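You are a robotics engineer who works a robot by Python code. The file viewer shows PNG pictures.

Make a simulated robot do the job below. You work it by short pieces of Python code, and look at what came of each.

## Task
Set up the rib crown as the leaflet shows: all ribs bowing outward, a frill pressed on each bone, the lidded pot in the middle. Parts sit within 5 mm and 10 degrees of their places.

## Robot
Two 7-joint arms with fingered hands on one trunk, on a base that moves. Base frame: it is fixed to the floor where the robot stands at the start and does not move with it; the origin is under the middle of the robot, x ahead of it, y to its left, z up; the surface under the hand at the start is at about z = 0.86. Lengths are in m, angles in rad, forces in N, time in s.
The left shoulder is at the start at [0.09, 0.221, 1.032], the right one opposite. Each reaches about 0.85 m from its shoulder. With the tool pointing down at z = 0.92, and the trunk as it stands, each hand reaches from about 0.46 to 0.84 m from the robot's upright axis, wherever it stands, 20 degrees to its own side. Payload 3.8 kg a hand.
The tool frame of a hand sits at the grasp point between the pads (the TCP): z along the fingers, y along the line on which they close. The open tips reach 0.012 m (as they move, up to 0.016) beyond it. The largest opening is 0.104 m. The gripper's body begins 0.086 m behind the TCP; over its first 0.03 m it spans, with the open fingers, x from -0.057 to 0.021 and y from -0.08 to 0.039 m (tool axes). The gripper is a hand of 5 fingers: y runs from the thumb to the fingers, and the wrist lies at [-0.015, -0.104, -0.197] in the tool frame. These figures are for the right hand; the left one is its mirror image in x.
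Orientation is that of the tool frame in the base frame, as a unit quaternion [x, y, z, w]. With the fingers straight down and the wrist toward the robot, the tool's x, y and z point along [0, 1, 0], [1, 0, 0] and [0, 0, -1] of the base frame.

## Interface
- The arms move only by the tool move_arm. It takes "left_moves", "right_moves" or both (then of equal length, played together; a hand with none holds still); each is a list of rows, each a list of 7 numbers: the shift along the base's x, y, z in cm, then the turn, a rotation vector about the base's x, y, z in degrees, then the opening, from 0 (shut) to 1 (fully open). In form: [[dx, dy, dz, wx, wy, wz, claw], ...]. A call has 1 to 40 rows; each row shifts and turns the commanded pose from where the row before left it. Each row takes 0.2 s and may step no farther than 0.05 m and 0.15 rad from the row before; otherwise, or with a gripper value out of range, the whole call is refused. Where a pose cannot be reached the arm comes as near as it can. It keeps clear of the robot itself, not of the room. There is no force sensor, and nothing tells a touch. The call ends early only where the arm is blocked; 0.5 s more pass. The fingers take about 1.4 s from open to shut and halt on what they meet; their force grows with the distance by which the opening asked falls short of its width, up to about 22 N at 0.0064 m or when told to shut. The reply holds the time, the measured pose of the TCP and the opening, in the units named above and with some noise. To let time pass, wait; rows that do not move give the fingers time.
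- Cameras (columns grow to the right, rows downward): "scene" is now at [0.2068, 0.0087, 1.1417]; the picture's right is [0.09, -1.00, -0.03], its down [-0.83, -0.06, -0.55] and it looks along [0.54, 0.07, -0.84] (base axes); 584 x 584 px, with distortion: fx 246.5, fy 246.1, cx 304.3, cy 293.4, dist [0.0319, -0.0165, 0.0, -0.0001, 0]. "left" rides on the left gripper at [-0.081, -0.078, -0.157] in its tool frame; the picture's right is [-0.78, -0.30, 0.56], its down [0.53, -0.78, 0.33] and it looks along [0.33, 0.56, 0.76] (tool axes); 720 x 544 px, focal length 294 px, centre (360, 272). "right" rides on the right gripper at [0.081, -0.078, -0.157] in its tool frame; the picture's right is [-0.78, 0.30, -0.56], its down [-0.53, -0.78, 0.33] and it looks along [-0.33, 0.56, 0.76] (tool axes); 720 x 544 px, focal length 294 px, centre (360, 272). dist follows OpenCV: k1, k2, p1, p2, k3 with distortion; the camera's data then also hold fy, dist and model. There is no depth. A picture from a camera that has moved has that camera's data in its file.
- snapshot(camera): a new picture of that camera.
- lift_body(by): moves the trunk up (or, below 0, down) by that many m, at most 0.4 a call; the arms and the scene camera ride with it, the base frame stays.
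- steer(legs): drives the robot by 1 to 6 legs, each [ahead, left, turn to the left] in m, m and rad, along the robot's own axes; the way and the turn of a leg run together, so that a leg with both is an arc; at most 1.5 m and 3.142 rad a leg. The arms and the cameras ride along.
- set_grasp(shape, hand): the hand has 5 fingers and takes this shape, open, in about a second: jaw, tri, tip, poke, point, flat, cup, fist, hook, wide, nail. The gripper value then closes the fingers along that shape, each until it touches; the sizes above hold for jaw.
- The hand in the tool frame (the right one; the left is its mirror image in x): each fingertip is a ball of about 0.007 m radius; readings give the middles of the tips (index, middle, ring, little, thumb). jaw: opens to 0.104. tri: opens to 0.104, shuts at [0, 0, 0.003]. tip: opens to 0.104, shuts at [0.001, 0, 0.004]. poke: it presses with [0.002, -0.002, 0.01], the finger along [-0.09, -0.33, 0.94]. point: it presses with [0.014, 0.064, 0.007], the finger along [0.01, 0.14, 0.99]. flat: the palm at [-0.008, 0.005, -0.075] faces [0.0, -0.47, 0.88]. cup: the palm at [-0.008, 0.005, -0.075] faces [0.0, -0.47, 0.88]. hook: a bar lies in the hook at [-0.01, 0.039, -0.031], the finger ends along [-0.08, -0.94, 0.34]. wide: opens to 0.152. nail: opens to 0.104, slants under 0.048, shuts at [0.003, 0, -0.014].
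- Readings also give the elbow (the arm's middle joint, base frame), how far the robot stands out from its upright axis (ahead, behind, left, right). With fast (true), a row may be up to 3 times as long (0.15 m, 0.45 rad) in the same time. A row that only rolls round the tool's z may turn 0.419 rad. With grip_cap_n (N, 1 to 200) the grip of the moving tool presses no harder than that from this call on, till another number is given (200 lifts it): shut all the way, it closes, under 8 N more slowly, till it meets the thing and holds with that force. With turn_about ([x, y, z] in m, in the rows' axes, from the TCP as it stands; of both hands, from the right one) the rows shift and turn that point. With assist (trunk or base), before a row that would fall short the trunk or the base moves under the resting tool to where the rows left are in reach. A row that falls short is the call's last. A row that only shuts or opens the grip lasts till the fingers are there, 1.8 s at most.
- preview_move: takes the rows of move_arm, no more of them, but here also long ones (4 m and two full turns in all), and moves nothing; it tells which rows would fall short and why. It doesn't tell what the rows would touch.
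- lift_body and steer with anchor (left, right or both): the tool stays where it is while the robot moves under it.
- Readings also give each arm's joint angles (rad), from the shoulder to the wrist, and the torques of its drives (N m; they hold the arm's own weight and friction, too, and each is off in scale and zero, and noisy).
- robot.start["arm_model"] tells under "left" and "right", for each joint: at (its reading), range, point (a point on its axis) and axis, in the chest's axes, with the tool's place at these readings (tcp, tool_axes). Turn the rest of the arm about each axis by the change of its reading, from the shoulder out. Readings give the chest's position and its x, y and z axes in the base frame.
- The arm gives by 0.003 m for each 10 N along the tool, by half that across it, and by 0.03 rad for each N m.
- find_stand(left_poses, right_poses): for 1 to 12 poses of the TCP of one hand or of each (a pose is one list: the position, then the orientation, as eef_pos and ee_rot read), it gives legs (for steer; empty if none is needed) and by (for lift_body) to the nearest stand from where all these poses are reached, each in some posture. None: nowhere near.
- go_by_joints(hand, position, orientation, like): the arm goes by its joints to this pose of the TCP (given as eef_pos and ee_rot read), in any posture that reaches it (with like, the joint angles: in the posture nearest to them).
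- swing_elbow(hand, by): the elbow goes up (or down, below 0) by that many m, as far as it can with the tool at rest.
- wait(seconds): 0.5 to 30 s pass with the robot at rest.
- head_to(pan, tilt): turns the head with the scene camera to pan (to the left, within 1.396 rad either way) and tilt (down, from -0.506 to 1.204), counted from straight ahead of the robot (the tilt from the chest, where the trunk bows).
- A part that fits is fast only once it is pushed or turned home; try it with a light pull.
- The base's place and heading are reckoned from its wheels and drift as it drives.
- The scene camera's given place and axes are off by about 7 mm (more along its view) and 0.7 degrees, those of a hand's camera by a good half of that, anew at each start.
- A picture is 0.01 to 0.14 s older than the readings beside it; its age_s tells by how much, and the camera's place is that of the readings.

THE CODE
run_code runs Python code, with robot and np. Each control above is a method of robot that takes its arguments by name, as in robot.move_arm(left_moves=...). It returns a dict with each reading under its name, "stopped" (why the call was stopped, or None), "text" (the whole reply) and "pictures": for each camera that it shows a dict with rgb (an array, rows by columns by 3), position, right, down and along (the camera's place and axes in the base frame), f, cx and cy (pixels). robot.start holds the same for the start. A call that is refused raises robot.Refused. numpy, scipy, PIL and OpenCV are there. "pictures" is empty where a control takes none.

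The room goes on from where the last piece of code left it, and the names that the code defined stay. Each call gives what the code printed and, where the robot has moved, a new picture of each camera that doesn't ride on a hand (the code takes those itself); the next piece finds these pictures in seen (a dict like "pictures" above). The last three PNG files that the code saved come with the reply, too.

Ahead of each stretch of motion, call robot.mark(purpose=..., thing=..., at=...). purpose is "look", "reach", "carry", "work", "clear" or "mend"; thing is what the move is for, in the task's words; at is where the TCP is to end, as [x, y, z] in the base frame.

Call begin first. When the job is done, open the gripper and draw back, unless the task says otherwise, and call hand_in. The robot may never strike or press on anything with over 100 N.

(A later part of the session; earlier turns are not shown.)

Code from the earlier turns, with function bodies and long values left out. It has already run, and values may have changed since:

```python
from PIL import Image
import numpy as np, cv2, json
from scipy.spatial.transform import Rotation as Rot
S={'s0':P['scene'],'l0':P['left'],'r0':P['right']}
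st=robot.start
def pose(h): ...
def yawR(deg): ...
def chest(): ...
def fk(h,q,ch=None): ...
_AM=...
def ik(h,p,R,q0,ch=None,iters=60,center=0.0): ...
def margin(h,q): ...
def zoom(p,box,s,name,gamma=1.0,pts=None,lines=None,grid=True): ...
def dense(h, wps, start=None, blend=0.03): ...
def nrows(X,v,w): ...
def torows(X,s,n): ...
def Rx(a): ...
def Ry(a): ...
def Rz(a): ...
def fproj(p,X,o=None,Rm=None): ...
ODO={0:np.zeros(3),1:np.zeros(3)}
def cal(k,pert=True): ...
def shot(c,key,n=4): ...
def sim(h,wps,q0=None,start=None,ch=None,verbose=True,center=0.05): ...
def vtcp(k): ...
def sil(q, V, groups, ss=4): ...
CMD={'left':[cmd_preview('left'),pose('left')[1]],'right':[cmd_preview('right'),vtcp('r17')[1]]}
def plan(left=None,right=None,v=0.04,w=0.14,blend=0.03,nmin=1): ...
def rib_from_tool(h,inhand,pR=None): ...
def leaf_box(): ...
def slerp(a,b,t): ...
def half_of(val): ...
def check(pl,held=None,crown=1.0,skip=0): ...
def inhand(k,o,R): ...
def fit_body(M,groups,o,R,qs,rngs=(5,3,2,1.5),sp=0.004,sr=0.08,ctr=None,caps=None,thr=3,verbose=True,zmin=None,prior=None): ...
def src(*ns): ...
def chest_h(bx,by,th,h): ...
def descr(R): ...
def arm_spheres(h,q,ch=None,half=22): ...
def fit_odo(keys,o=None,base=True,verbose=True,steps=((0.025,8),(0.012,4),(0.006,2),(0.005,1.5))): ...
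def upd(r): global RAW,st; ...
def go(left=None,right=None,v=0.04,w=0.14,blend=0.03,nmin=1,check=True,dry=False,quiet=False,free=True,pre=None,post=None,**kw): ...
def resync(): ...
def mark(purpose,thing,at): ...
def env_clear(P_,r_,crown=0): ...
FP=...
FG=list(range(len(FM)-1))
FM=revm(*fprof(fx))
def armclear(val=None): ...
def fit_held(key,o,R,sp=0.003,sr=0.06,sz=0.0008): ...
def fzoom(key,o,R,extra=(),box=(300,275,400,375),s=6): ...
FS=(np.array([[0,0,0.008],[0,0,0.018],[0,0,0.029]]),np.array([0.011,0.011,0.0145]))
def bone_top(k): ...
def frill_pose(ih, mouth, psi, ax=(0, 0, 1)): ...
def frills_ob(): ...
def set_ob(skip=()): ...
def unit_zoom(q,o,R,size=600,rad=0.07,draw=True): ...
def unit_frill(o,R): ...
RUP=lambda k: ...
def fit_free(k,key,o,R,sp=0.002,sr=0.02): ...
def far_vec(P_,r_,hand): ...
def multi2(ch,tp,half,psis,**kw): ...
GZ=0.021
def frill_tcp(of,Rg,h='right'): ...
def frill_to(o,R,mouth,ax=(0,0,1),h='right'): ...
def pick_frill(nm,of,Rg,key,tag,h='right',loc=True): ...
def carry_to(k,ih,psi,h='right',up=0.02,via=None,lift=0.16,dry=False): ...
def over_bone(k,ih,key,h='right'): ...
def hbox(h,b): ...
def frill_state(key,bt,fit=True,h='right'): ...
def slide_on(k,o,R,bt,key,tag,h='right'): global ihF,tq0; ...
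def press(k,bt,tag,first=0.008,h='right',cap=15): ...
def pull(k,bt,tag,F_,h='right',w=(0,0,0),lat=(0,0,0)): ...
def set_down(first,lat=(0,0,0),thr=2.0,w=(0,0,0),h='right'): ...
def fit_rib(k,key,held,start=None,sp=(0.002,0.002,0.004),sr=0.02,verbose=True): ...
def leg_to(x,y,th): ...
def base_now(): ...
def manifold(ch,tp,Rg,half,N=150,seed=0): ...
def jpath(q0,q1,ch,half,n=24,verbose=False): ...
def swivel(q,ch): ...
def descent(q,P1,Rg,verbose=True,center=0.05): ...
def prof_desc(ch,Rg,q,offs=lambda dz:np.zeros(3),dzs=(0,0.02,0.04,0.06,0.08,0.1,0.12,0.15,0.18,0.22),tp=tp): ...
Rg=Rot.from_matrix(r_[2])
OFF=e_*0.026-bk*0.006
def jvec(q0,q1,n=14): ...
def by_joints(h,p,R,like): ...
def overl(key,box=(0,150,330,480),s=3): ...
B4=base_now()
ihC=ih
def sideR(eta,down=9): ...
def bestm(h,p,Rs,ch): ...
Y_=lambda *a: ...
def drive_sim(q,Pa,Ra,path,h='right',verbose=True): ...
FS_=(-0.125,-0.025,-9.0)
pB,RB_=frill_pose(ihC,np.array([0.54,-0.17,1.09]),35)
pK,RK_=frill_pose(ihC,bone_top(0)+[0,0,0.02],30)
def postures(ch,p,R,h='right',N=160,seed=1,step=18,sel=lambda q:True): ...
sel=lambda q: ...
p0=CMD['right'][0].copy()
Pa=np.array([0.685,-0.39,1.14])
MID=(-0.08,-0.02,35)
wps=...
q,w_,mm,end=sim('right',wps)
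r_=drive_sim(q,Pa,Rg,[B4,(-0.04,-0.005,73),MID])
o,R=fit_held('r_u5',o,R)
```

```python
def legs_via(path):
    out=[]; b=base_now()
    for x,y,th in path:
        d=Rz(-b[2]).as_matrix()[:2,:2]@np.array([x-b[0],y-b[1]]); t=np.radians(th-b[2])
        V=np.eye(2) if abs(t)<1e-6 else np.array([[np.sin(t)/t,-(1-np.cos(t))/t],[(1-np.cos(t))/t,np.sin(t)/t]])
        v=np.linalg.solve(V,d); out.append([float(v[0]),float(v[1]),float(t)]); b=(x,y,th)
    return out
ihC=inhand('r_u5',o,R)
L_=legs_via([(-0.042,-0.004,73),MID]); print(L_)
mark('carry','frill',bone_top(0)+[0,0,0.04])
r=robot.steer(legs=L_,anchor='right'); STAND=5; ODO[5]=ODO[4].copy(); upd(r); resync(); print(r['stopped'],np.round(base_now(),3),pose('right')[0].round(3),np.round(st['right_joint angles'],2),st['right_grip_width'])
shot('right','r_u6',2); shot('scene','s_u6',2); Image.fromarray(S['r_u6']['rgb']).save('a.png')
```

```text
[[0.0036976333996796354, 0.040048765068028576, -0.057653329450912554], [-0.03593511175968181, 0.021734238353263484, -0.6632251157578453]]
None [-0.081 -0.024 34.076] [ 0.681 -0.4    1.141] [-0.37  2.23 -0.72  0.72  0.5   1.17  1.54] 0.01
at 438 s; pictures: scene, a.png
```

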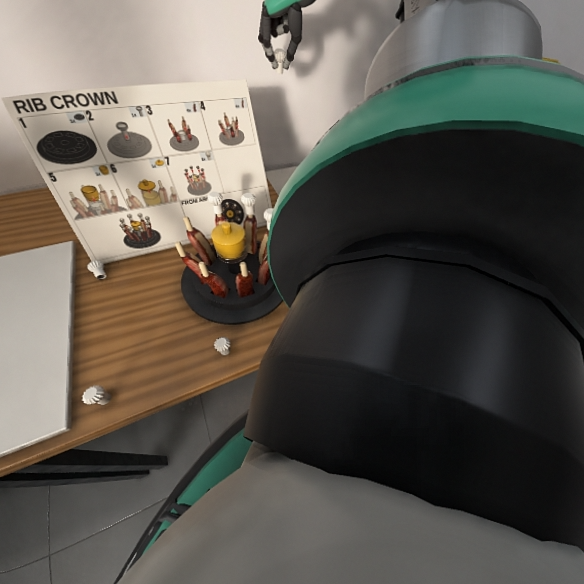

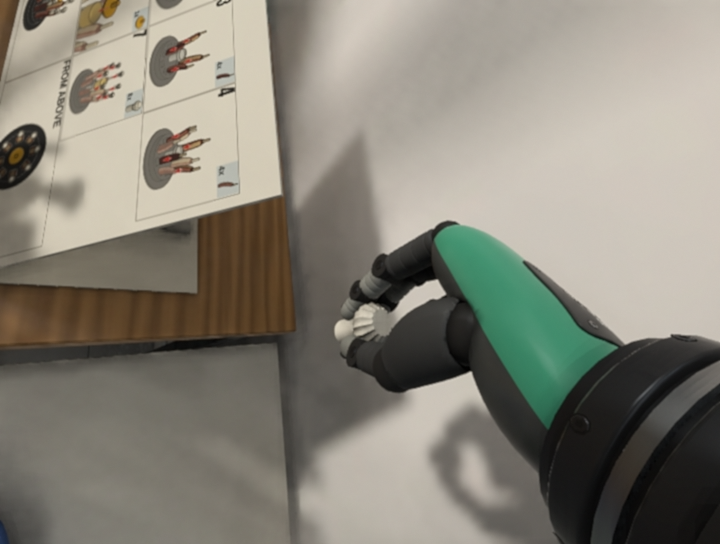

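```python
fit_odo(['s_u6','r_u6']); resync(); B5=base_now(); print(np.round(B5,4))
ch0=chest(); qc=np.array(st['right_joint angles']); print(swivel(qc,ch0))
def jpath2(q0,q1,ch,ih,n=20,verbose=False):
    P0=fk('right',q0,ch)[0]; P1=fk('right',q1,ch)[0]; u=(P1-P0)/np.linalg.norm(P1-P0); dev=0; cl=9; zmin=9; tl=0; wl=9
    for t in np.linspace(0,1,n):
        q=q0+(q1-q0)*t; p,R,pts,axs=fk('right',q,ch); d=p-P0; dev=max(dev,np.linalg.norm(d-u*np.clip(d@u,0,np.linalg.norm(P1-P0)))); zmin=min(zmin,p[2])
        A=arm_spheres('right',q,ch,half_of(0.2)); P_=np.vstack([A[0],p+(FS[0]@ih[1].T+ih[0])@R.T]); r_=np.r_[A[1],FS[1]]
        a,b=far_vec(P_,r_,None); cl=min(cl,a.min()); wl=min(wl,b.min()); tl=max(tl,np.degrees(np.arccos(-R[2,2])))
        if verbose: print(round(t,2),p.round(3),R[:,2].round(2),pts[3].round(2),round(a.min(),3),round(b.min(),3))
    return dev,cl,wl,zmin,tl
for m_ in ([0.54,-0.17,1.12],[0.52,-0.22,1.12],[0.50,-0.28,1.10],[0.52,-0.25,1.16],[0.48,-0.12,1.12]):
    pB,RB_=frill_pose(ihC,np.array(m_),35)
    for q0 in ([0.56,2.02,-0.43,2.01,1.56,-0.77,0.29],[1.06,1.78,-0.76,2.01,1.39,-1.03,0.26]):
        q,e=ik('right',pB,RB_,np.array(q0),ch0); r_=drive_sim(q,pB,RB_,[B5,FS_],verbose=False)
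        print(m_,q.round(2),round(swivel(q,ch0)),np.round(jpath2(qc,q,ch0,ihC),3),'|',r_[0].round(2),np.round(r_[1:],3))
```

```text
odo [-1.7  0.2 13.1] sd [0.8 1.  1.5] leaf 53 base 43 med 0.06 pert [ 0.5 -0.1 -0.1  1.  -0.5  0.6 -0.5  0.1 -0.3 -0.4  0.4 -0. ]
[-0.0805 -0.0236 33.3511]
13.9288296930402
[0.54, -0.17, 1.12] [ 0.71  2.14 -0.52  2.08  1.66 -0.78  0.26] 70 [ 0.105  0.017  0.09   1.142 41.869] | [-1.15  2.57  1.41  1.4   1.57 -0.79  0.07] [0.    0.036 0.09 ]
[0.54, -0.17, 1.12] [ 1.11  1.9  -0.74  2.08  1.47 -1.05  0.26] 89 [ 0.069 -0.005  0.087  1.134 41.249] | [ 1.53  0.29 -0.93  1.15  1.04 -1.26 -0.14] [0.49 0.   0.09]
[0.52, -0.22, 1.12] [ 0.91  2.26 -0.74  2.12  1.79 -0.74  0.06] 70 [ 0.099  0.03   0.096  1.142 44.92 ] | [-1.15  2.57  1.42  1.3   1.66 -0.88 -0.08] [0.    0.003 0.101]
[0.52, -0.22, 1.12] [ 1.14  2.13 -0.84  2.12  1.66 -0.91  0.1 ] 82 [ 0.082  0.016  0.095  1.142 44.488] | [ 1.47  0.42 -0.85  1.28  1.07 -1.31 -0.18] [0.44  0.    0.101]
[0.5, -0.28, 1.1] [ 1.07  2.38 -0.97  2.14  1.92 -0.68 -0.19] 71 [ 0.103  0.048  0.103  1.122 48.149] | [ 1.33  0.54 -0.72  1.38  1.07 -1.34 -0.28] [0.331 0.    0.101]
[0.5, -0.28, 1.1] [ 1.22  2.31 -1.03  2.14  1.81 -0.79 -0.14] 79 [ 0.099  0.049  0.102  1.122 47.917] | [ 1.39  0.6  -0.83  1.38  1.15 -1.29 -0.25] [0.407 0.    0.101]
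[0.52, -0.25, 1.16] [ 0.98  2.28 -0.71  2.02  1.94 -0.85 -0.1 ] 75 [ 0.128  0.063  0.087  1.142 49.243] | [-1.1   2.57  1.44  1.19  1.77 -0.96 -0.2 ] [0.    0.    0.118]
[0.52, -0.25, 1.16] [ 1.18  2.15 -0.78  2.02  1.78 -1.   -0.04] 86 [ 0.114  0.053  0.086  1.142 48.428] | [ 1.54  0.42 -0.79  1.19  1.1  -1.38 -0.27] [0.493 0.    0.118]
[0.48, -0.12, 1.12] [ 0.7   2.21 -0.41  2.3   1.58 -0.82  0.53] 65 [ 0.126  0.029  0.103  1.142 38.703] | [-1.15  2.57  1.47  1.59  1.42 -0.89  0.3 ] [0.    0.023 0.084]
[0.48, -0.12, 1.12] [ 1.12  1.88 -0.66  2.3   1.4  -1.15  0.5 ] 88 [ 0.095 -0.012  0.096  1.131 37.618] | [ 1.5   0.36 -0.99  1.47  1.01 -1.34  0.12] [0.272 0.    0.087]
at 438 s; pictures: scene
```

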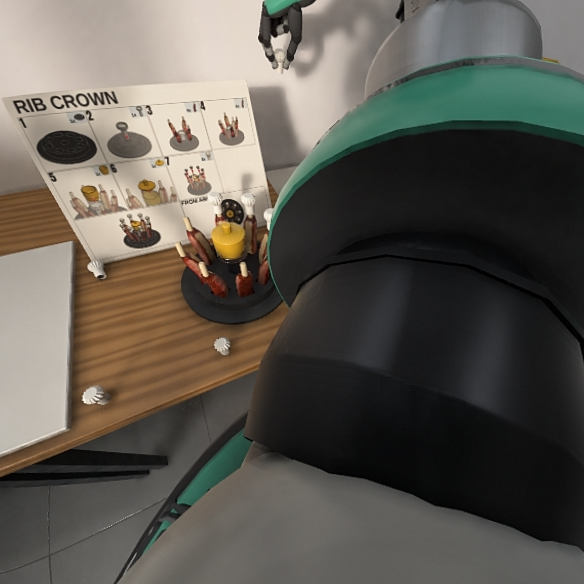

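```python
C_=[]
for m_ in ([0.50,-0.28,1.12],[0.51,-0.26,1.15]):
    pB,RB_=frill_pose(ihC,np.array(m_),35)
    for q0 in ([1.45,2.2,-1.15,2.1,1.65,-1.0,-0.1],[1.8,2.1,-1.4,2.1,1.5,-1.15,-0.1]):
        q,e=ik('right',pB,RB_,np.array(q0),ch0); r_=drive_sim(q,pB,RB_,[B5,FS_],verbose=False); C_.append((pB,RB_,q))
        print(m_,q.round(2),round(swivel(q,ch0)),fk('right',q,ch0)[2][3].round(2),np.round(jpath2(qc,q,ch0,ihC),3),'|',r_[0].round(2),np.round(r_[1:],3))
jpath2(qc,C_[0][2],ch0,ihC,n=9,verbose=True); _=drive_sim(C_[0][2],*C_[0][:2],[B5,FS_])
```

```text
[0.5, -0.28, 1.12] [ 1.49  2.2  -1.09  2.11  1.7  -1.02 -0.11] 93 [ 0.09 -0.47  1.24] [ 0.111  0.055  0.099  1.142 48.667] | [ 1.55  0.65 -1.03  1.36  1.3  -1.22 -0.21] [0.436 0.    0.111]
[0.5, -0.28, 1.12] [ 1.85  2.12 -1.29  2.11  1.55 -1.22 -0.1 ] 107 [ 0.11 -0.47  1.18] [ 0.127  0.057  0.102  1.141 48.787] | [ 1.74  0.71 -1.33  1.36  1.48 -1.08 -0.18] [0.436 0.    0.111]
[0.51, -0.26, 1.15] [ 1.46  2.1  -0.96  2.06  1.68 -1.12 -0.04] 96 [ 0.12 -0.47  1.24] [ 0.11   0.048  0.091  1.142 48.214] | [ 1.6   0.55 -0.98  1.27  1.26 -1.28 -0.21] [0.489 0.    0.12 ]
[0.51, -0.26, 1.15] [ 1.85  2.   -1.21  2.06  1.54 -1.3  -0.03] 109 [ 0.14 -0.47  1.19] [ 0.12   0.041  0.096  1.142 48.162] | [ 1.77  0.62 -1.28  1.27  1.46 -1.14 -0.18] [0.489 0.    0.12 ]
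0.0 [ 0.674 -0.411  1.142] [ 0.22 -0.07 -0.97] [ 0.28 -0.33  1.34] 0.074 0.139
0.12 [ 0.707 -0.418  1.183] [ 0.51 -0.03 -0.86] [ 0.26 -0.35  1.35] 0.115 0.115
0.25 [ 0.721 -0.436  1.218] [ 0.68 -0.07 -0.73] [ 0.22 -0.38  1.36] 0.157 0.1
0.38 [ 0.717 -0.455  1.234] [ 0.73 -0.15 -0.66] [ 0.19 -0.4   1.36] 0.175 0.102
0.5 [ 0.698 -0.462  1.227] [ 0.7  -0.22 -0.68] [ 0.16 -0.42  1.35] 0.171 0.118
0.62 [ 0.667 -0.445  1.204] [ 0.6  -0.23 -0.76] [ 0.14 -0.44  1.33] 0.142 0.148
0.75 [ 0.624 -0.402  1.176] [ 0.48 -0.19 -0.86] [ 0.11 -0.45  1.3 ] 0.083 0.194
0.88 [ 0.567 -0.342  1.154] [ 0.34 -0.13 -0.93] [ 0.1  -0.47  1.27] 0.058 0.257
1.0 [ 0.494 -0.279  1.142] [ 0.23 -0.1  -0.97] [ 0.09 -0.47  1.24] 0.111 0.339
    [-0.08 -0.02 29.5 ] [ 1.44  2.05 -1.04  2.08  1.64 -1.03 -0.06] 93 0.111
    [-0.1  -0.02 14.1 ] [ 1.38  1.46 -0.91  1.86  1.44 -1.17 -0.02] 104 0.111
    [-0.12 -0.02 -1.3 ] [ 1.49  0.91 -0.98  1.55  1.31 -1.24 -0.13] 113 0.111
    [-0.12 -0.02 -9.  ] [ 1.55  0.65 -1.03  1.36  1.3  -1.22 -0.21] 114 0.111
at 438 s; pictures: none, as the robot has not moved
```

```python
pB,RB_,qB=C_[0]
mark('carry','frill',bone_top(0)+[0,0,0.04])
r=by_joints('right',pB,RB_,qB); assert r['stopped'] is None and np.abs(np.array(st['right_joint angles'])-qB).max()<0.3
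r=robot.steer(legs=legs_via([FS_]),anchor='right'); STAND=6; ODO[6]=ODO[5].copy(); upd(r); resync(); print(r['stopped'],np.round(base_now(),3),pose('right')[0].round(3),np.round(st['right_joint angles'],2),st['right_grip_width'])
upd(robot.head_to(pan=0.02,tilt=0.85))
shot('right','r_u7',3); shot('scene','s_u7',3); shot('left','l_u7',3); Image.fromarray(np.hstack([S['l_u7']['rgb'],S['r_u7']['rgb']])).save('a.png')
fit_odo(['s_u7','r_u7']); resync(); print(np.round(base_now(),4))
```

```text
Traceback (most recent call last):
  File "code260", line 3, in <module>
    r=by_joints('right',pB,RB_,qB); assert r['stopped'] is None and np.abs(np.array(st['right_joint angles'])-qB).max()<0.3
  File "code245", line 3, in by_joints
    r=robot.go_by_joints(hand=h,position=[float(v) for v in w2o(p)],orientation=[float(v) for v in (Z*R).as_quat()],like=[float(v) for v in like]); upd(r); resync()
Refused: it found no way there; nothing moved
at 438 s; pictures: scene
```

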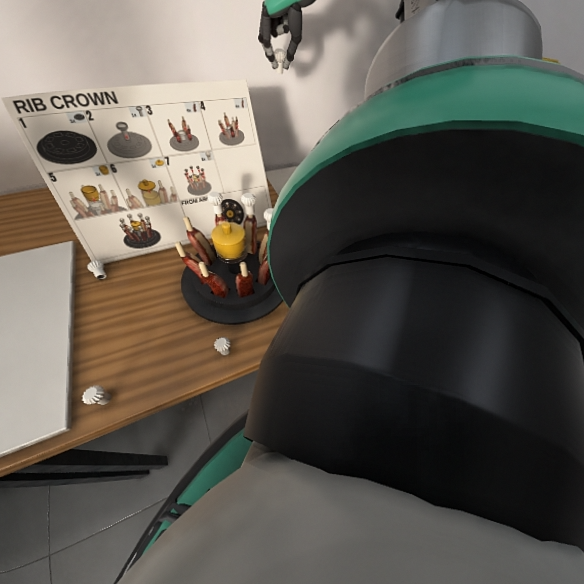

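```python
def cart_of(q0,q1,ch,n=8,val=0):
    return [(fk('right',q0+(q1-q0)*t,ch)[0],Rot.from_matrix(fk('right',q0+(q1-q0)*t,ch)[1]),val) for t in np.linspace(0,1,n+1)[1:]]
wps=cart_of(qc,qB,ch0)
X=dense('right',wps); s=nrows(X,0.04,0.14); n=int(s[-1])+1; rows,Y=torows(X,s,n); q=qc.copy()
for y in Y[1:]:
    q,er=ik('right',y[:3],Rot.from_quat(y[3:7]),q,center=0.05,iters=24); print(q.round(2),round(swivel(q,ch0)),round(er,4))
go(right=wps,dry=True)
wps2=[(np.array([0.58,-0.38,1.14]),Rg,0),(pB,RB_,0)]; sim('right',wps2); _=go(right=wps2,dry=True)
```

```text
[-0.31  2.22 -0.71  0.75  0.5   1.09  1.51] 18 0.0
[-0.18  2.21 -0.72  0.84  0.51  0.96  1.44] 24 0.0
[-0.05  2.2  -0.73  0.92  0.54  0.83  1.36] 31 0.0
[ 0.1   2.18 -0.76  1.02  0.57  0.67  1.28] 38 0.0
[ 0.25  2.17 -0.79  1.12  0.6   0.5   1.2 ] 45 0.0
[ 0.42  2.17 -0.84  1.23  0.65  0.31  1.12] 51 0.0
[ 0.57  2.19 -0.89  1.39  0.69  0.09  1.08] 56 0.0
[ 0.58  2.3  -0.93  1.56  0.76 -0.04  1.14] 52 0.0
[ 0.47  2.43 -0.94  1.68  0.85 -0.02  1.21] 42 0.0
[ 0.36  2.56 -0.95  1.78  0.9   0.07  1.28] 33 0.0
[ 0.48  2.57 -0.93  1.87 -0.46  0.13  2.57] 39 0.0
[ 0.57  2.57 -0.91  1.95 -0.71  0.25  2.75] 44 0.0
[ 0.68  2.57 -0.9   2.03 -0.77  0.37  2.73] 49 0.0
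[ 0.75  2.57 -0.88  2.08 -0.79  0.47  2.7 ] 52 0.0
[ 0.78  2.56 -0.87  2.11 -0.79  0.52  2.69] 54 0.0
PREVIEW 16 every row is in reach
right n 6 worst 0.0 minmargin 0.01 q [ 0.79  2.56 -0.87  2.11 -0.81  0.52  2.7 ] elbow [ 0.06 -0.41  1.39]
PREVIEW 8 every row is in reach
at 438 s; pictures: scene
```

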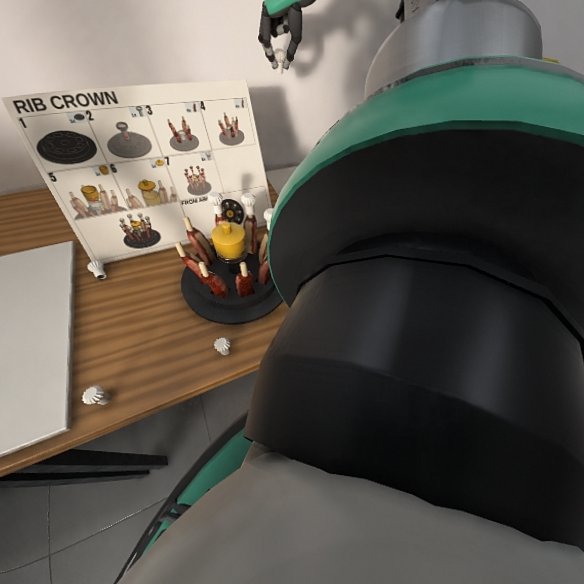

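```python
cands=[]
for m_,psi in (([0.51,-0.26,1.15],35),([0.50,-0.28,1.12],35),([0.50,-0.30,1.16],35),([0.47,-0.30,1.12],20)):
    pB,RB_=frill_pose(ihC,np.array(m_),psi)
    for q0 in ([1.2,2.2,-0.9,2.1,1.75,-0.9,-0.1],[1.45,2.2,-1.15,2.1,1.65,-1.0,-0.1],[1.8,2.1,-1.4,2.1,1.5,-1.15,-0.1]):
        q,e=ik('right',pB,RB_,np.array(q0),ch0); j=jpath2(qc,q,ch0,ihC); r_=drive_sim(q,pB,RB_,[B5,FS_],verbose=False)
        if e<0.001 and j[1]>0.04 and r_[1]>0.2: cands.append((pB,RB_,q,j))
print(len(cands)); done=False
for pB,RB_,qB,j in cands:
    try: r=by_joints('right',pB,RB_,qB); done=True; print('went',pB,qB.round(2)); break
    except robot.Refused as e: print('refused',qB.round(2),np.round(j,2),e)
```

```text
12
refused [ 1.21  2.21 -0.84  2.06  1.81 -0.97 -0.07] [ 0.11  0.05  0.09  1.14 48.73] it found no way there; nothing moved
refused [ 1.46  2.1  -0.96  2.06  1.68 -1.12 -0.04] [ 0.11  0.05  0.09  1.14 48.21] it found no way there; nothing moved
refused [ 1.85  2.   -1.21  2.06  1.54 -1.3  -0.03] [ 0.12  0.04  0.1   1.14 48.16] it found no way there; nothing moved
refused [ 1.26  2.28 -0.98  2.11  1.82 -0.88 -0.14] [ 0.11  0.06  0.1   1.14 48.86] it found no way there; nothing moved
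refused [ 1.49  2.2  -1.09  2.11  1.7  -1.02 -0.11] [ 0.11  0.05  0.1   1.14 48.67] it found no way there; nothing moved
refused [ 1.85  2.12 -1.29  2.11  1.55 -1.22 -0.1 ] [ 0.13  0.06  0.1   1.14 48.79] it found no way there; nothing moved
refused [ 1.28  2.28 -0.89  2.01  1.9  -0.99 -0.22] [ 0.14  0.07  0.09  1.14 51.84] it found no way there; nothing moved
refused [ 1.5   2.18 -0.98  2.01  1.77 -1.14 -0.18] [ 0.14  0.07  0.09  1.14 51.27] it found no way there; nothing moved
refused [ 1.87  2.07 -1.18  2.01  1.61 -1.34 -0.15] [ 0.15  0.07  0.09  1.14 51.09] it found no way there; nothing moved
refused [ 1.21  2.44 -0.95  2.26  1.66 -0.86  0.22] [ 0.11  0.07  0.11  1.14 45.68] it found no way there; nothing moved
refused [ 1.44  2.33 -1.04  2.26  1.55 -1.05  0.23] [ 0.1   0.07  0.1   1.14 46.05] it found no way there; nothing moved
refused [ 1.82  2.22 -1.23  2.26  1.41 -1.29  0.21] [ 0.11  0.07  0.11  1.14 46.6 ] it found no way there; nothing moved
at 438 s; pictures: scene
```

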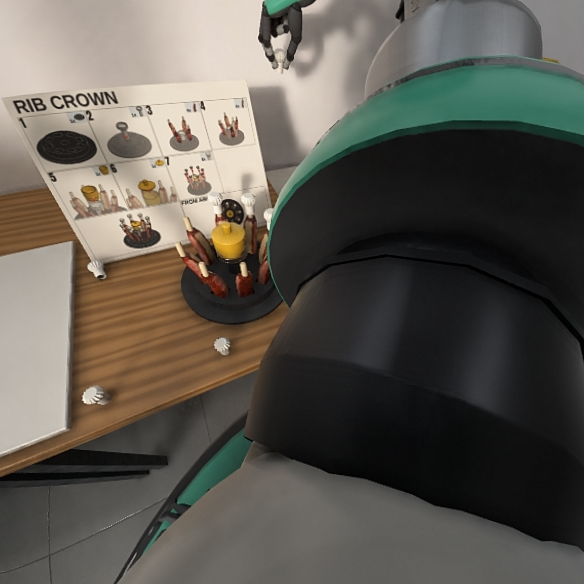

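```python
def trace(wps,q,ch,center=0.05,start=None,verbose=False,ih=None):
    X=dense('right',wps,start=start); s=nrows(X,0.02,0.07); n=int(s[-1])+2; rows,Y=torows(X,s,n); mm=9; we=0; cl=9
    for i,y in enumerate(Y[1:]):
        q,er=ik('right',y[:3],Rot.from_quat(y[3:7]),q,ch,center=center,iters=14); mm=min(mm,margin('right',q)); we=max(we,er)
        if verbose and i%2==0: print('   ',y[:3].round(2),q.round(2),round(swivel(q,ch)),round(er,4))
    return q,mm,we
for qe in ([1.2,2.0,-1.0,1.9,0.8,-0.8,0.9],[1.2,2.0,-1.0,1.7,0.6,-0.8,1.2],[1.4,2.0,-1.0,2.0,0.9,-1.0,0.8],[1.2,2.0,-1.2,1.6,0.5,-0.6,1.2],[1.6,2.0,-1.2,1.9,0.7,-0.9,0.9],[1.0,2.0,-0.7,1.9,0.6,-0.9,0.9]):
    qe=np.array(qe); p,R=fk('right',qe,ch0)[:2]; j=jpath2(qc,qe,ch0,ihC); wps=cart_of(qc,qe,ch0); q,mm,we=trace(wps,qc,ch0)
    print(p.round(3),descr(R),round(swivel(qe,ch0)),np.round(j,3),'|',q.round(2),round(swivel(q,ch0)),round(mm,2))
```

```text
[ 0.645 -0.333  1.179] psi 2 ly(x) -10 lx(y) 32 85 [ 0.06   0.038  0.1    1.142 40.871] | [ 0.75  2.18 -0.78  1.9   0.8  -0.62  1.17] 66 0.34
[ 0.671 -0.44   1.225] psi -22 ly(x) 0 lx(y) 41 87 [ 0.071  0.074  0.092  1.142 44.628] | [ 0.93  2.09 -0.88  1.7   0.62 -0.72  1.36] 76 0.34
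[ 0.609 -0.316  1.214] psi 0 ly(x) -8 lx(y) 31 94 [ 0.073  0.066  0.098  1.142 42.992] | [ 0.8   2.29 -0.72  2.    0.99 -0.68  1.1 ] 66 0.27
[ 0.68  -0.483  1.153] psi -12 ly(x) -7 lx(y) 39 80 [ 0.046  0.074  0.105  1.142 42.085] | [ 1.1   2.02 -1.15  1.6   0.49 -0.58  1.27] 76 0.34
[ 0.637 -0.376  1.227] psi -8 ly(x) -4 lx(y) 39 98 [ 0.095  0.074  0.106  1.142 45.175] | [ 1.08  2.15 -0.91  1.9   0.73 -0.73  1.17] 79 0.34
[ 0.653 -0.332  1.276] psi 10 ly(x) -21 lx(y) 41 85 [ 0.069  0.074  0.087  1.142 49.851] | [ 0.72  2.19 -0.6   1.9   0.62 -0.78  1.13] 69 0.34
at 438 s; pictures: none, as the robot has not moved
```

```python
chF=chest_h(*FS_,0.15); pK,RK_=frill_pose(ihC,bone_top(0)+[0,0,0.02],20)
def tiltR(psi,lx): return yawR(psi)*Rx(-lx)
print(descr(tiltR(0,30).as_matrix()))
OPT=[]
for pe,psi,lx in (([0.60,-0.34,1.19],-10,32),([0.58,-0.30,1.18],-10,25),([0.56,-0.30,1.16],-15,20),([0.62,-0.38,1.18],-15,38),([0.58,-0.33,1.15],-25,28)):
    pe=np.array(pe); Re=tiltR(psi,lx); 
    wps=[(np.array([0.66,-0.42,1.17]),tiltR(12,32),0),(pe,Re,0)]
    q,mm,we=trace(wps,qc,ch0); c=check(plan(right=wps),held={'right':ihC,'shape':FS},crown=0)
    r_=drive_sim(q,pe,Re,[B5,FS_],verbose=False); q2,mm2,we2=trace([(pK+[0.02,-0.02,0.06],RK_,0),(pK,RK_,0)],r_[0],chF,start=(pe,Re))
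    print(pe,psi,lx,q.round(2),round(swivel(q,ch0)),round(mm,2),'|',r_[0].round(2),np.round(r_[1:],3),'|',q2.round(2),round(mm2,2)); OPT.append(wps)
```

```text
psi 0 ly(x) 0 lx(y) 30
  clear {'r:leaflet': (0.058, 9)} n 10
[ 0.6  -0.34  1.19] -10 32 [ 0.7   2.44 -0.83  2.04  0.84 -0.51  1.52] 54 0.1 | [-1.07  2.57  1.19  1.19  0.99 -0.66  1.07] [0.    0.    0.067] | [-1.15  2.57  1.27  1.88  1.   -0.9   1.  ] 0.0
  clear {'r:leaflet': (0.045, 9)} n 11
[ 0.58 -0.3   1.18] -10 25 [ 0.66  2.44 -0.72  2.09  1.1  -0.62  1.37] 53 0.02 | [-1.15  2.57  1.38  1.26  1.01 -0.86  0.97] [0.    0.004 0.066] | [-1.15  2.57  1.27  1.88  1.   -0.9   1.  ] 0.0
  clear {'r:leaflet': (0.045, 9)} n 11
[ 0.56 -0.3   1.16] -15 20 [ 0.7   2.4  -0.71  2.13  1.17 -0.79  1.35] 57 0.02 | [-1.15  2.57  1.38  1.3   1.03 -0.99  1.04] [0.    0.003 0.066] | [-1.15  2.57  1.27  1.88  1.   -0.9   1.  ] 0.0
  clear {} n 11
[ 0.62 -0.38  1.18] -15 38 [ 0.94  2.26 -0.99  1.99  0.58 -0.66  1.54] 68 0.23 | [ 1.34  0.42 -0.7   1.12  0.27 -0.89  0.59] [0.458 0.    0.071] | [ 1.26  0.28 -1.06  1.69  0.58 -1.47  0.55] 0.49
  clear {'r:leaflet': (0.043, 11)} n 12
[ 0.58 -0.33  1.15] -25 28 [ 0.71  2.29 -0.76  2.14  0.83 -0.97  1.64] 60 0.15 | [-1.15  2.57  1.28  1.33  0.78 -1.    1.34] [0.    0.012 0.045] | [-1.15  2.57  1.27  1.88  1.   -0.9   1.  ] 0.0
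at 438 s; pictures: none, as the robot has not moved
```

```python
mark('carry','frill',bone_top(0)+[0,0,0.04])
go(right=OPT[3],blend=0.02); q_=np.array(st['right_joint angles']); print(swivel(q_,chest()),st['right_elbow'])
_=drive_sim(q_,*CMD['right'],[B5,FS_])
```

```text
right n 11 err mm [0.3 2.  0.2] deg [0.1 0.  0. ] w 0.0101 q [ 1.    2.24 -1.    2.    0.6  -0.69  1.48]
70.4156894487958 [0.11389222477725548, -0.4513235829706482, 1.3096]
    [-0.08 -0.02 29.5 ] [ 0.94  2.08 -0.89  1.95  0.59 -0.75  1.43] 74 0.071
    [-0.1  -0.02 14.1 ] [ 0.91  1.27 -0.48  1.71  0.45 -1.02  0.89] 113 0.071
    [-0.12 -0.02 -1.3 ] [ 1.25  0.69 -0.67  1.36  0.32 -0.98  0.68] 129 0.071
    [-0.12 -0.02 -9.  ] [ 1.37  0.45 -0.75  1.12  0.3  -0.88  0.63] 131 0.071
at 441 s; pictures: scene
```

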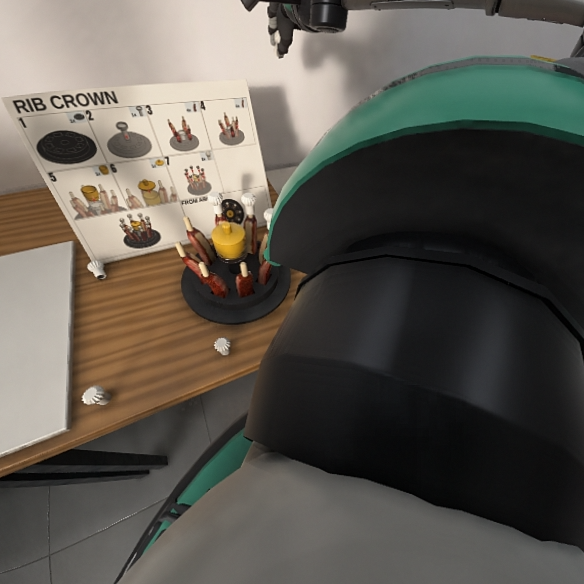

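```python
upd(robot.swing_elbow(hand='right',by=-0.06)); resync(); q_=np.array(st['right_joint angles']); print(q_.round(2),swivel(q_,chest()))
r=robot.steer(legs=legs_via([FS_]),anchor='right'); STAND=6; ODO[6]=ODO[5].copy(); upd(r); resync(); print(r['stopped'],np.round(base_now(),3),pose('right')[0].round(3),np.round(st['right_joint angles'],2),st['right_grip_width'])
upd(robot.head_to(pan=0.02,tilt=0.85))
shot('right','r_u7',3); shot('scene','s_u7',3); shot('left','l_u7',3); Image.fromarray(np.hstack([S['l_u7']['rgb'],S['r_u7']['rgb']])).save('a.png')
fit_odo(['s_u7']); resync(); print(np.round(base_now(),4))
```

```text
[ 1.33  2.14 -1.16  2.    0.63 -0.8   1.24] 84.4678476328901
None [-0.123 -0.021 -9.048] [ 0.617 -0.382  1.18 ] [ 1.5   0.56 -1.05  1.14  0.43 -0.84  0.8 ] 0.0108
odo [-0.2  1.1  1.1] sd [1.1 1.4 2.3] leaf 36 base 45 med 0.09 pert [-0.   0.   0.1 -0.4  0.6  0. ]
[-0.1222 -0.0184 -9.7328]
at 450 s; pictures: scene, a.png
```

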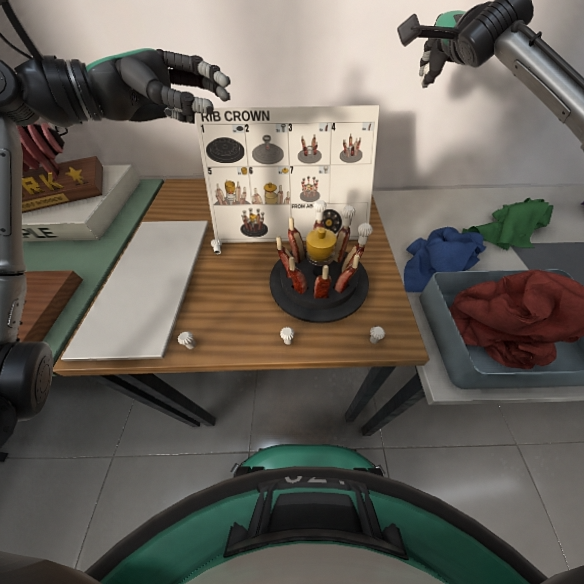

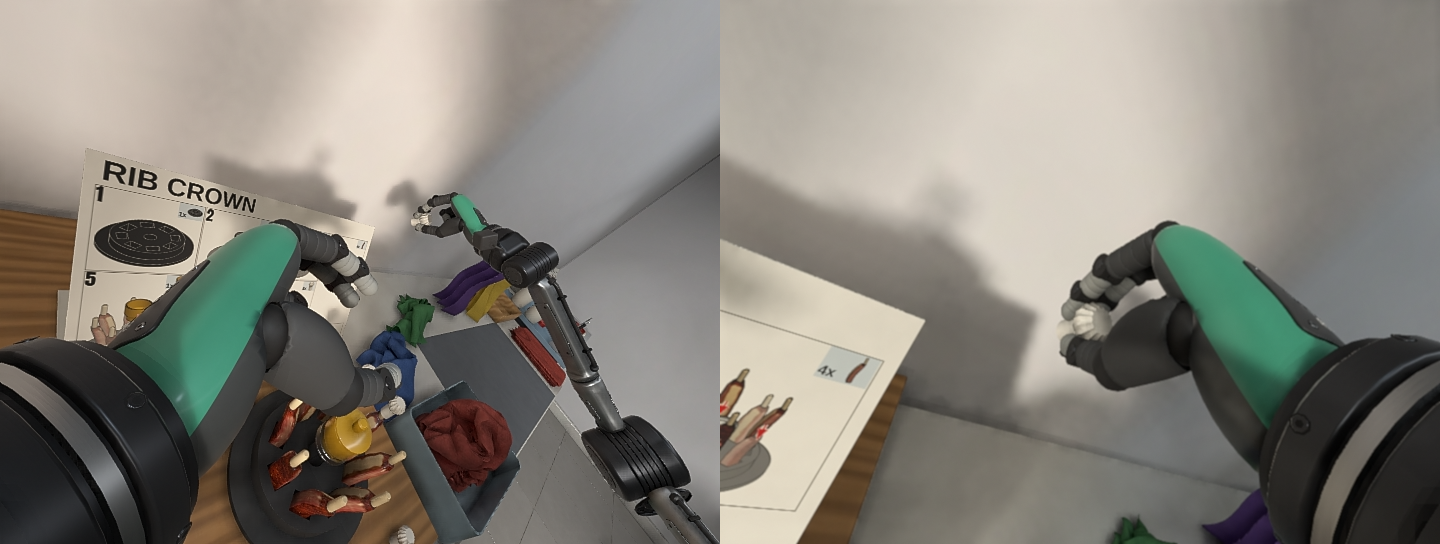

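```python
B6=base_now()
fit_odo(['s_u7','l_u7']); resync()
def lyR(az,tilt=8.8):
    a=np.array([np.cos(np.radians(az))*np.cos(np.radians(tilt)),np.sin(np.radians(az))*np.cos(np.radians(tilt)),np.sin(np.radians(tilt))]); y=np.array([-np.sin(np.radians(az)),np.cos(np.radians(az)),0]); return np.array([np.cross(y,a),y,a]).T
oL=np.array([0.511,0.118,0.8692]); RL0=lyR(0)
ims=[]
for key in ('s_u6','s_u7'):
    q=cal(key); uv=fproj(q,oL+[0.018,0,0]); x0,y0=int(uv[0]-25),int(uv[1]-25)
    ims.append(zoom(q,(x0,y0,x0+50,y0+50),12,None,0.6,grid=False,lines=sil(q,FM@RL0.T+oL,FG)[3]))
Image.fromarray(np.hstack(ims)).save('a.png')
Image.fromarray(zoom(cal('s_u7'),(260,190,390,330),7,None,0.7,grid=False)).save('b.png')
c,Rb,hs=leaf_box(); print([ (c+Rb@(hs*[a,b,-0.75])).round(3) for a in (-1,1) for b in (-1,1)])
```

```text
odo [-0.3  1.4  2.3] sd [0.8 1.  1.6] leaf 43 base 87 med 0.09 pert [ 0.  -0.3  0.1 -0.5  0.6 -1.1 -0.   0.3  0.8 -0.4  0.4  0.6]
[array([0.549, 0.126, 0.856]), array([0.701, 0.106, 1.121]), array([ 0.491, -0.296,  0.856]), array([ 0.642, -0.316,  1.121])]
at 450 s; pictures: scene, a.png, b.png
```

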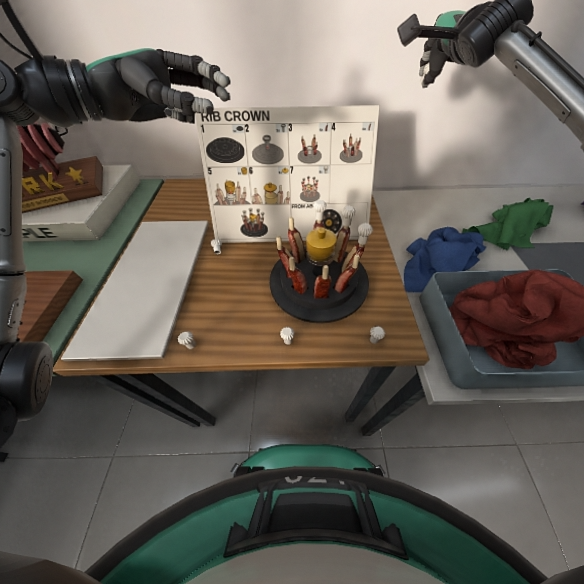

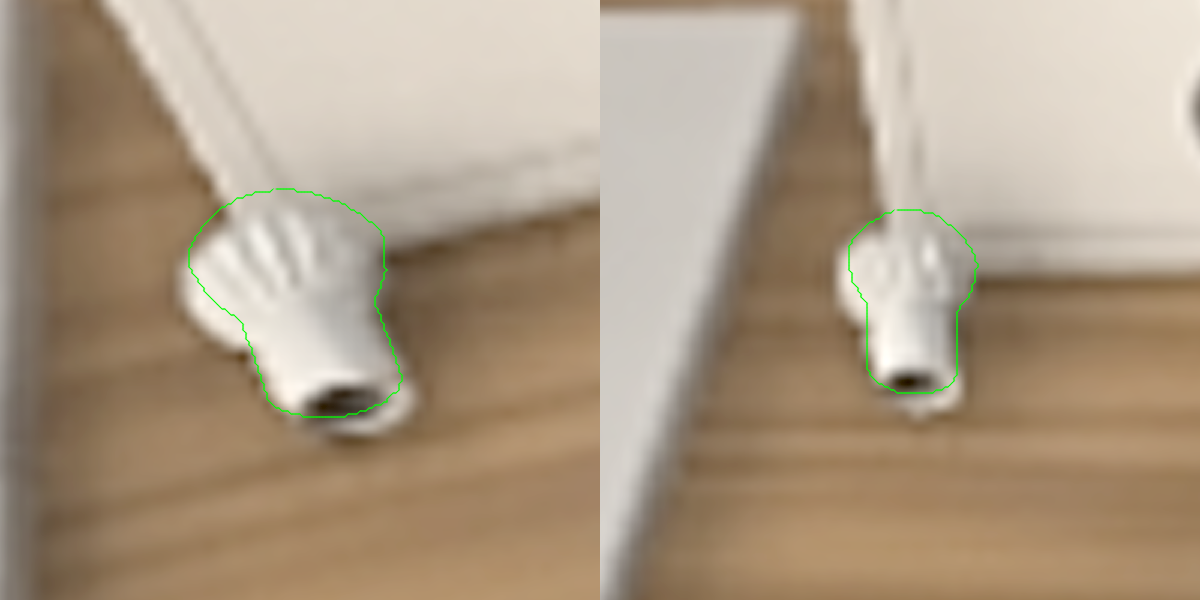

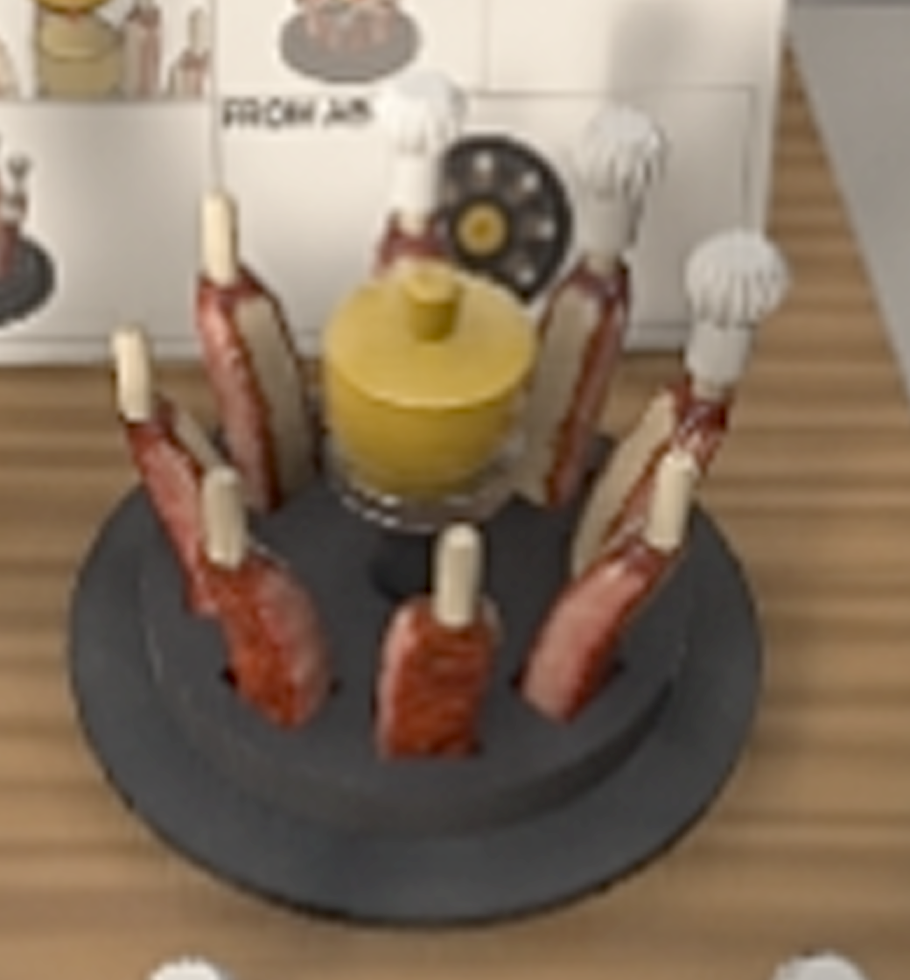

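```python
qs=[cal('s_u6'),cal('s_u7')]
oL,RL0=fit_body(FM,FG,oL+[-0.003,-0.001,0],lyR(10),qs,sp=np.array([0.004,0.004,0.0005]),sr=np.array([0.03,0.03,0.2]),ctr=[0,0,0.018],rngs=(3,2,1.5,1.5))
aL=RL0[:,2]; print(oL.round(4),aL.round(3),np.degrees(np.arctan2(aL[1],aL[0])))
ims=[]
for q in qs:
    uv=fproj(q,oL+[0.018,0,0]); x0,y0=int(uv[0]-25),int(uv[1]-25); ims.append(zoom(q,(x0,y0,x0+50,y0+50),12,None,0.6,grid=False,lines=sil(q,FM@RL0.T+oL,FG)[3]))
Image.fromarray(np.hstack(ims)).save('a.png')
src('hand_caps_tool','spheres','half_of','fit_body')
```

```text
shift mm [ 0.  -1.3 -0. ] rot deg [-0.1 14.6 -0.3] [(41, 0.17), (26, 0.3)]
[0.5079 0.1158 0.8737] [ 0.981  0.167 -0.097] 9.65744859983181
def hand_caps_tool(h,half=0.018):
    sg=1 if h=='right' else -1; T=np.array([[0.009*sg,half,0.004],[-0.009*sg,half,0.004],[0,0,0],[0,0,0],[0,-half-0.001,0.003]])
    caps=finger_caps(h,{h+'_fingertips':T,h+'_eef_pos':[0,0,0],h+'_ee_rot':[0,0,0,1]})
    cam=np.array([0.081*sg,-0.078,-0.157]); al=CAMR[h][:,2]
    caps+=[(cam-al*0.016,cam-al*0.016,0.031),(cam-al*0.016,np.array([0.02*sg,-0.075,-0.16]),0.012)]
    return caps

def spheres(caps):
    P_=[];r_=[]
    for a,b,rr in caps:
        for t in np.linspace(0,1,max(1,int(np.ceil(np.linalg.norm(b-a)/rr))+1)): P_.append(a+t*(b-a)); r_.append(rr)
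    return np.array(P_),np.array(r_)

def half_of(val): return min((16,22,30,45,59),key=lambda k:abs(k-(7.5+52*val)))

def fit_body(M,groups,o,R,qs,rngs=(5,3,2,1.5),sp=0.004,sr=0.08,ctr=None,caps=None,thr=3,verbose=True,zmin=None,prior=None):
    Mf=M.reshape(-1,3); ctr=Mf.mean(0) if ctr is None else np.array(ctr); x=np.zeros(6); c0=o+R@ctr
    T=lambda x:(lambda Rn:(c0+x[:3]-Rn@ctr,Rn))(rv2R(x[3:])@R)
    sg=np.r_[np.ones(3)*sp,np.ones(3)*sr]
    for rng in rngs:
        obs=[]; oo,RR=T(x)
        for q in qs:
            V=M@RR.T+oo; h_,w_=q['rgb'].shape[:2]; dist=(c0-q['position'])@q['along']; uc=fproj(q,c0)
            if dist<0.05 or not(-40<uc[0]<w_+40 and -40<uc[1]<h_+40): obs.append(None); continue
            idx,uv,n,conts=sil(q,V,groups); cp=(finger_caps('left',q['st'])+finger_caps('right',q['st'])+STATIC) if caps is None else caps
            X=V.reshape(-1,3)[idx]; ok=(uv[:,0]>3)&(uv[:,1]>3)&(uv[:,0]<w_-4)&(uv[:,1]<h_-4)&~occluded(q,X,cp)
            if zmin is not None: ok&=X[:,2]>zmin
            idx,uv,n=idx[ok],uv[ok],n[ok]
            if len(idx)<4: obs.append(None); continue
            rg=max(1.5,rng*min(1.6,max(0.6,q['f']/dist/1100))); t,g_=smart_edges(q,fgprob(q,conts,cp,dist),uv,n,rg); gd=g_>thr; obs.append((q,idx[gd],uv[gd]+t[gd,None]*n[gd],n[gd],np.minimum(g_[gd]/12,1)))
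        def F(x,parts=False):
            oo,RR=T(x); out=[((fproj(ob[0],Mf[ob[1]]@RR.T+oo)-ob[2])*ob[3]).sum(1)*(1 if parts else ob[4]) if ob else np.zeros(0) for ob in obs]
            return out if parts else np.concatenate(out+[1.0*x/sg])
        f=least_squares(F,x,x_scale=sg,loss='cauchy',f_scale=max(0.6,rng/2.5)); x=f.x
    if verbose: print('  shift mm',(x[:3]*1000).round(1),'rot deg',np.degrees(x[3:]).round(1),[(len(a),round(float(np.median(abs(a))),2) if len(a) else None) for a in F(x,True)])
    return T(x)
at 450 s; pictures: a.png
```

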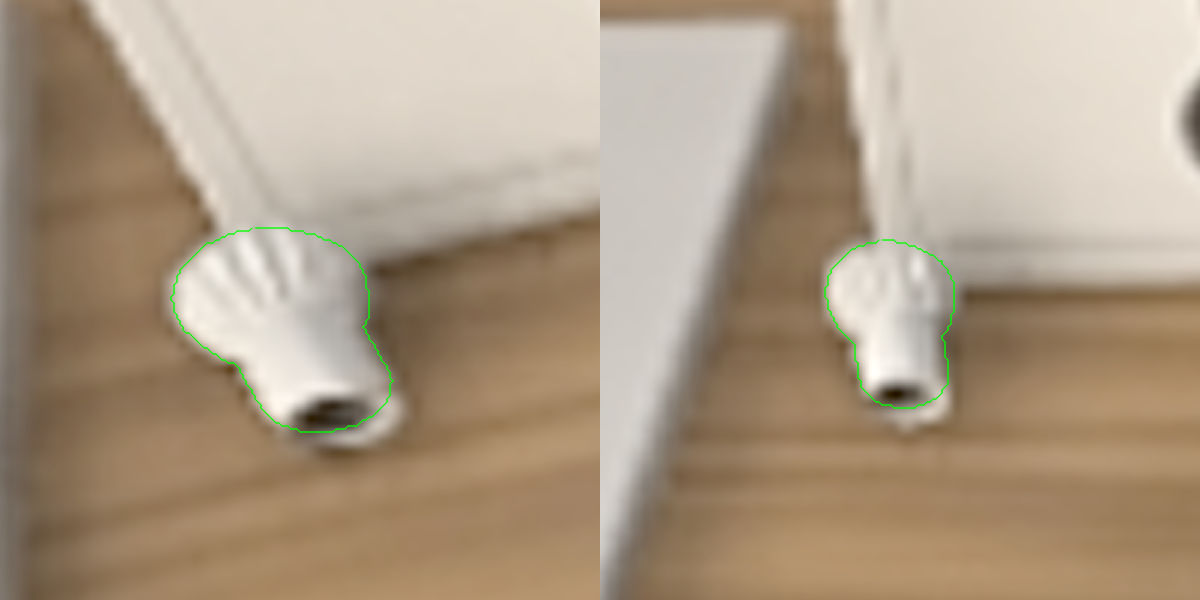

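```python
pK,RK_=frill_pose(ihC,bone_top(0)+[0,0,0.02],22); print(pK,descr(RK_.as_matrix()))
pr,Rr=CMD['right']
wR=[(np.array([0.53,-0.30,1.13]),slerp(Rr,RK_,0.5),0),(pK+[0.012,-0.03,0.045],RK_,0),(pK+[0,0,0.012],RK_,0),(pK,RK_,0)]
RLy=yawR(-80); pLy=np.array([0.515,0.118,0.955])
wL=[(np.array([0.45,0.13,1.10]),slerp(CMD['left'][1],RLy,0.6),0.42),(pLy,RLy,0.42)]
pl=plan(left=wL,right=wR,v=0.035,blend=0.02); check(pl,held={'right':ihC,'shape':FS},crown=0); sim('right',wR); q,_,_,end=sim('left',wL)
gp=np.array([0.521,0.118,0.875])
for lean in (0,-8,-15):
    Rg=RLy*Ry(lean); qq,e=ik('left',gp,Rg,q); print(lean,descr(Rg.as_matrix()),qq.round(2),{k:round(v,3) for k,v in env_clear(*arm_spheres('left',qq,None,half_of(0.3))).items() if v<0.05})
q,_,_,end=sim('left',[(gp,RLy,0.3)],q0=q,start=end)
sim('left',[(gp+[-0.03,0,0.1],RLy,0),(bone_top(2)+[0,0,0.06],sideR(-53),0),(bone_top(2)+[0,0,0.0],sideR(-53),0)],q0=q,start=end)
```

```text
[ 0.43356772 -0.07338562  1.04108124] psi 22 ly(x) -12 lx(y) 7
  clear {'l:leaflet': (0.049, 13), 'l:parts': (0.051, 13), 'l:wedge': (0.057, 13), 'r:leaflet': (0.057, 2), 'r:parts': (0.017, 13)} n 13
right n 11 worst 0.0 minmargin 0.67 q [ 1.48  0.39 -1.3   1.7   0.78 -1.31  0.66] elbow [ 0.13 -0.37  1.16]
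left n 12 worst 0.0 minmargin 0.38 q [ 1.13  0.62 -0.68  1.06  1.47 -1.47 -1.02] elbow [0.2  0.31 1.09]
0 psi -80 ly(x) 0 lx(y) 0 [ 1.06  0.56 -0.7   0.91  1.45 -1.35 -1.17] {'table': -0.012, 'leaflet': 0.006, 'parts': -0.006, 'wedge': 0.031}
-8 psi -79 ly(x) -7 lx(y) 0 [ 1.2   0.44 -0.72  0.59  1.48 -1.46 -1.25] {'table': -0.012, 'leaflet': 0.001, 'parts': -0.005, 'wedge': 0.029}
-15 psi -80 ly(x) -15 lx(y) 0 [ 1.26  0.38 -0.71  0.43  1.46 -1.56 -1.26] {'table': -0.01, 'leaflet': 0.01, 'parts': -0.009, 'wedge': 0.037}
left n 3 worst 0.0 minmargin 0.58 q [ 1.07  0.56 -0.72  0.91  1.47 -1.35 -1.17] elbow [0.2  0.29 1.07]
left n 17 worst 0.0 minmargin 0.39 q [ 0.2   0.61 -0.28  2.05  1.83 -0.99 -2.55] elbow [0.03 0.34 0.96]
at 450 s; pictures: none, as the robot has not moved
```

```python
mark('carry','frill',pK)
go(left=wL,right=wR,v=0.035,blend=0.02)
o,R,bt,im=over_bone(0,ihC,'rO0'); shot('left','lY1',3); shot('scene','sO0',3)
Image.fromarray(im).save('a.png'); Image.fromarray(S['lY1']['rgb']).save('b.png')
```

```text
left n 13 err mm [-0.4  0.5 -0.7] deg [-0.3  0.3  0. ] w 0.0443 q [ 1.07  0.55 -0.49  1.06  1.32 -1.56 -1.04]
right n 13 err mm [ 2.3  0.1 -0.4] deg [ 0.1 -0.1 -0.2] w 0.0098 q [ 1.45  0.38 -1.26  1.7   0.75 -1.33  0.64]
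  shift mm [ 0.7  1.  -0. ] rot deg [-6.3 -2.  -0. ] [(16, 0.17)]
  shift mm [-0.2 -0.7  0. ] rot deg [-0.  0. -0.] [(54, 0.31)]
  mouth-bone mm [ 2.8 -2.6 20.6] tilt [-2.   6.2] bone vs stored [-0.2 -0.7  0. ] w 0.0098
at 453 s; pictures: scene, a.png, b.png
```

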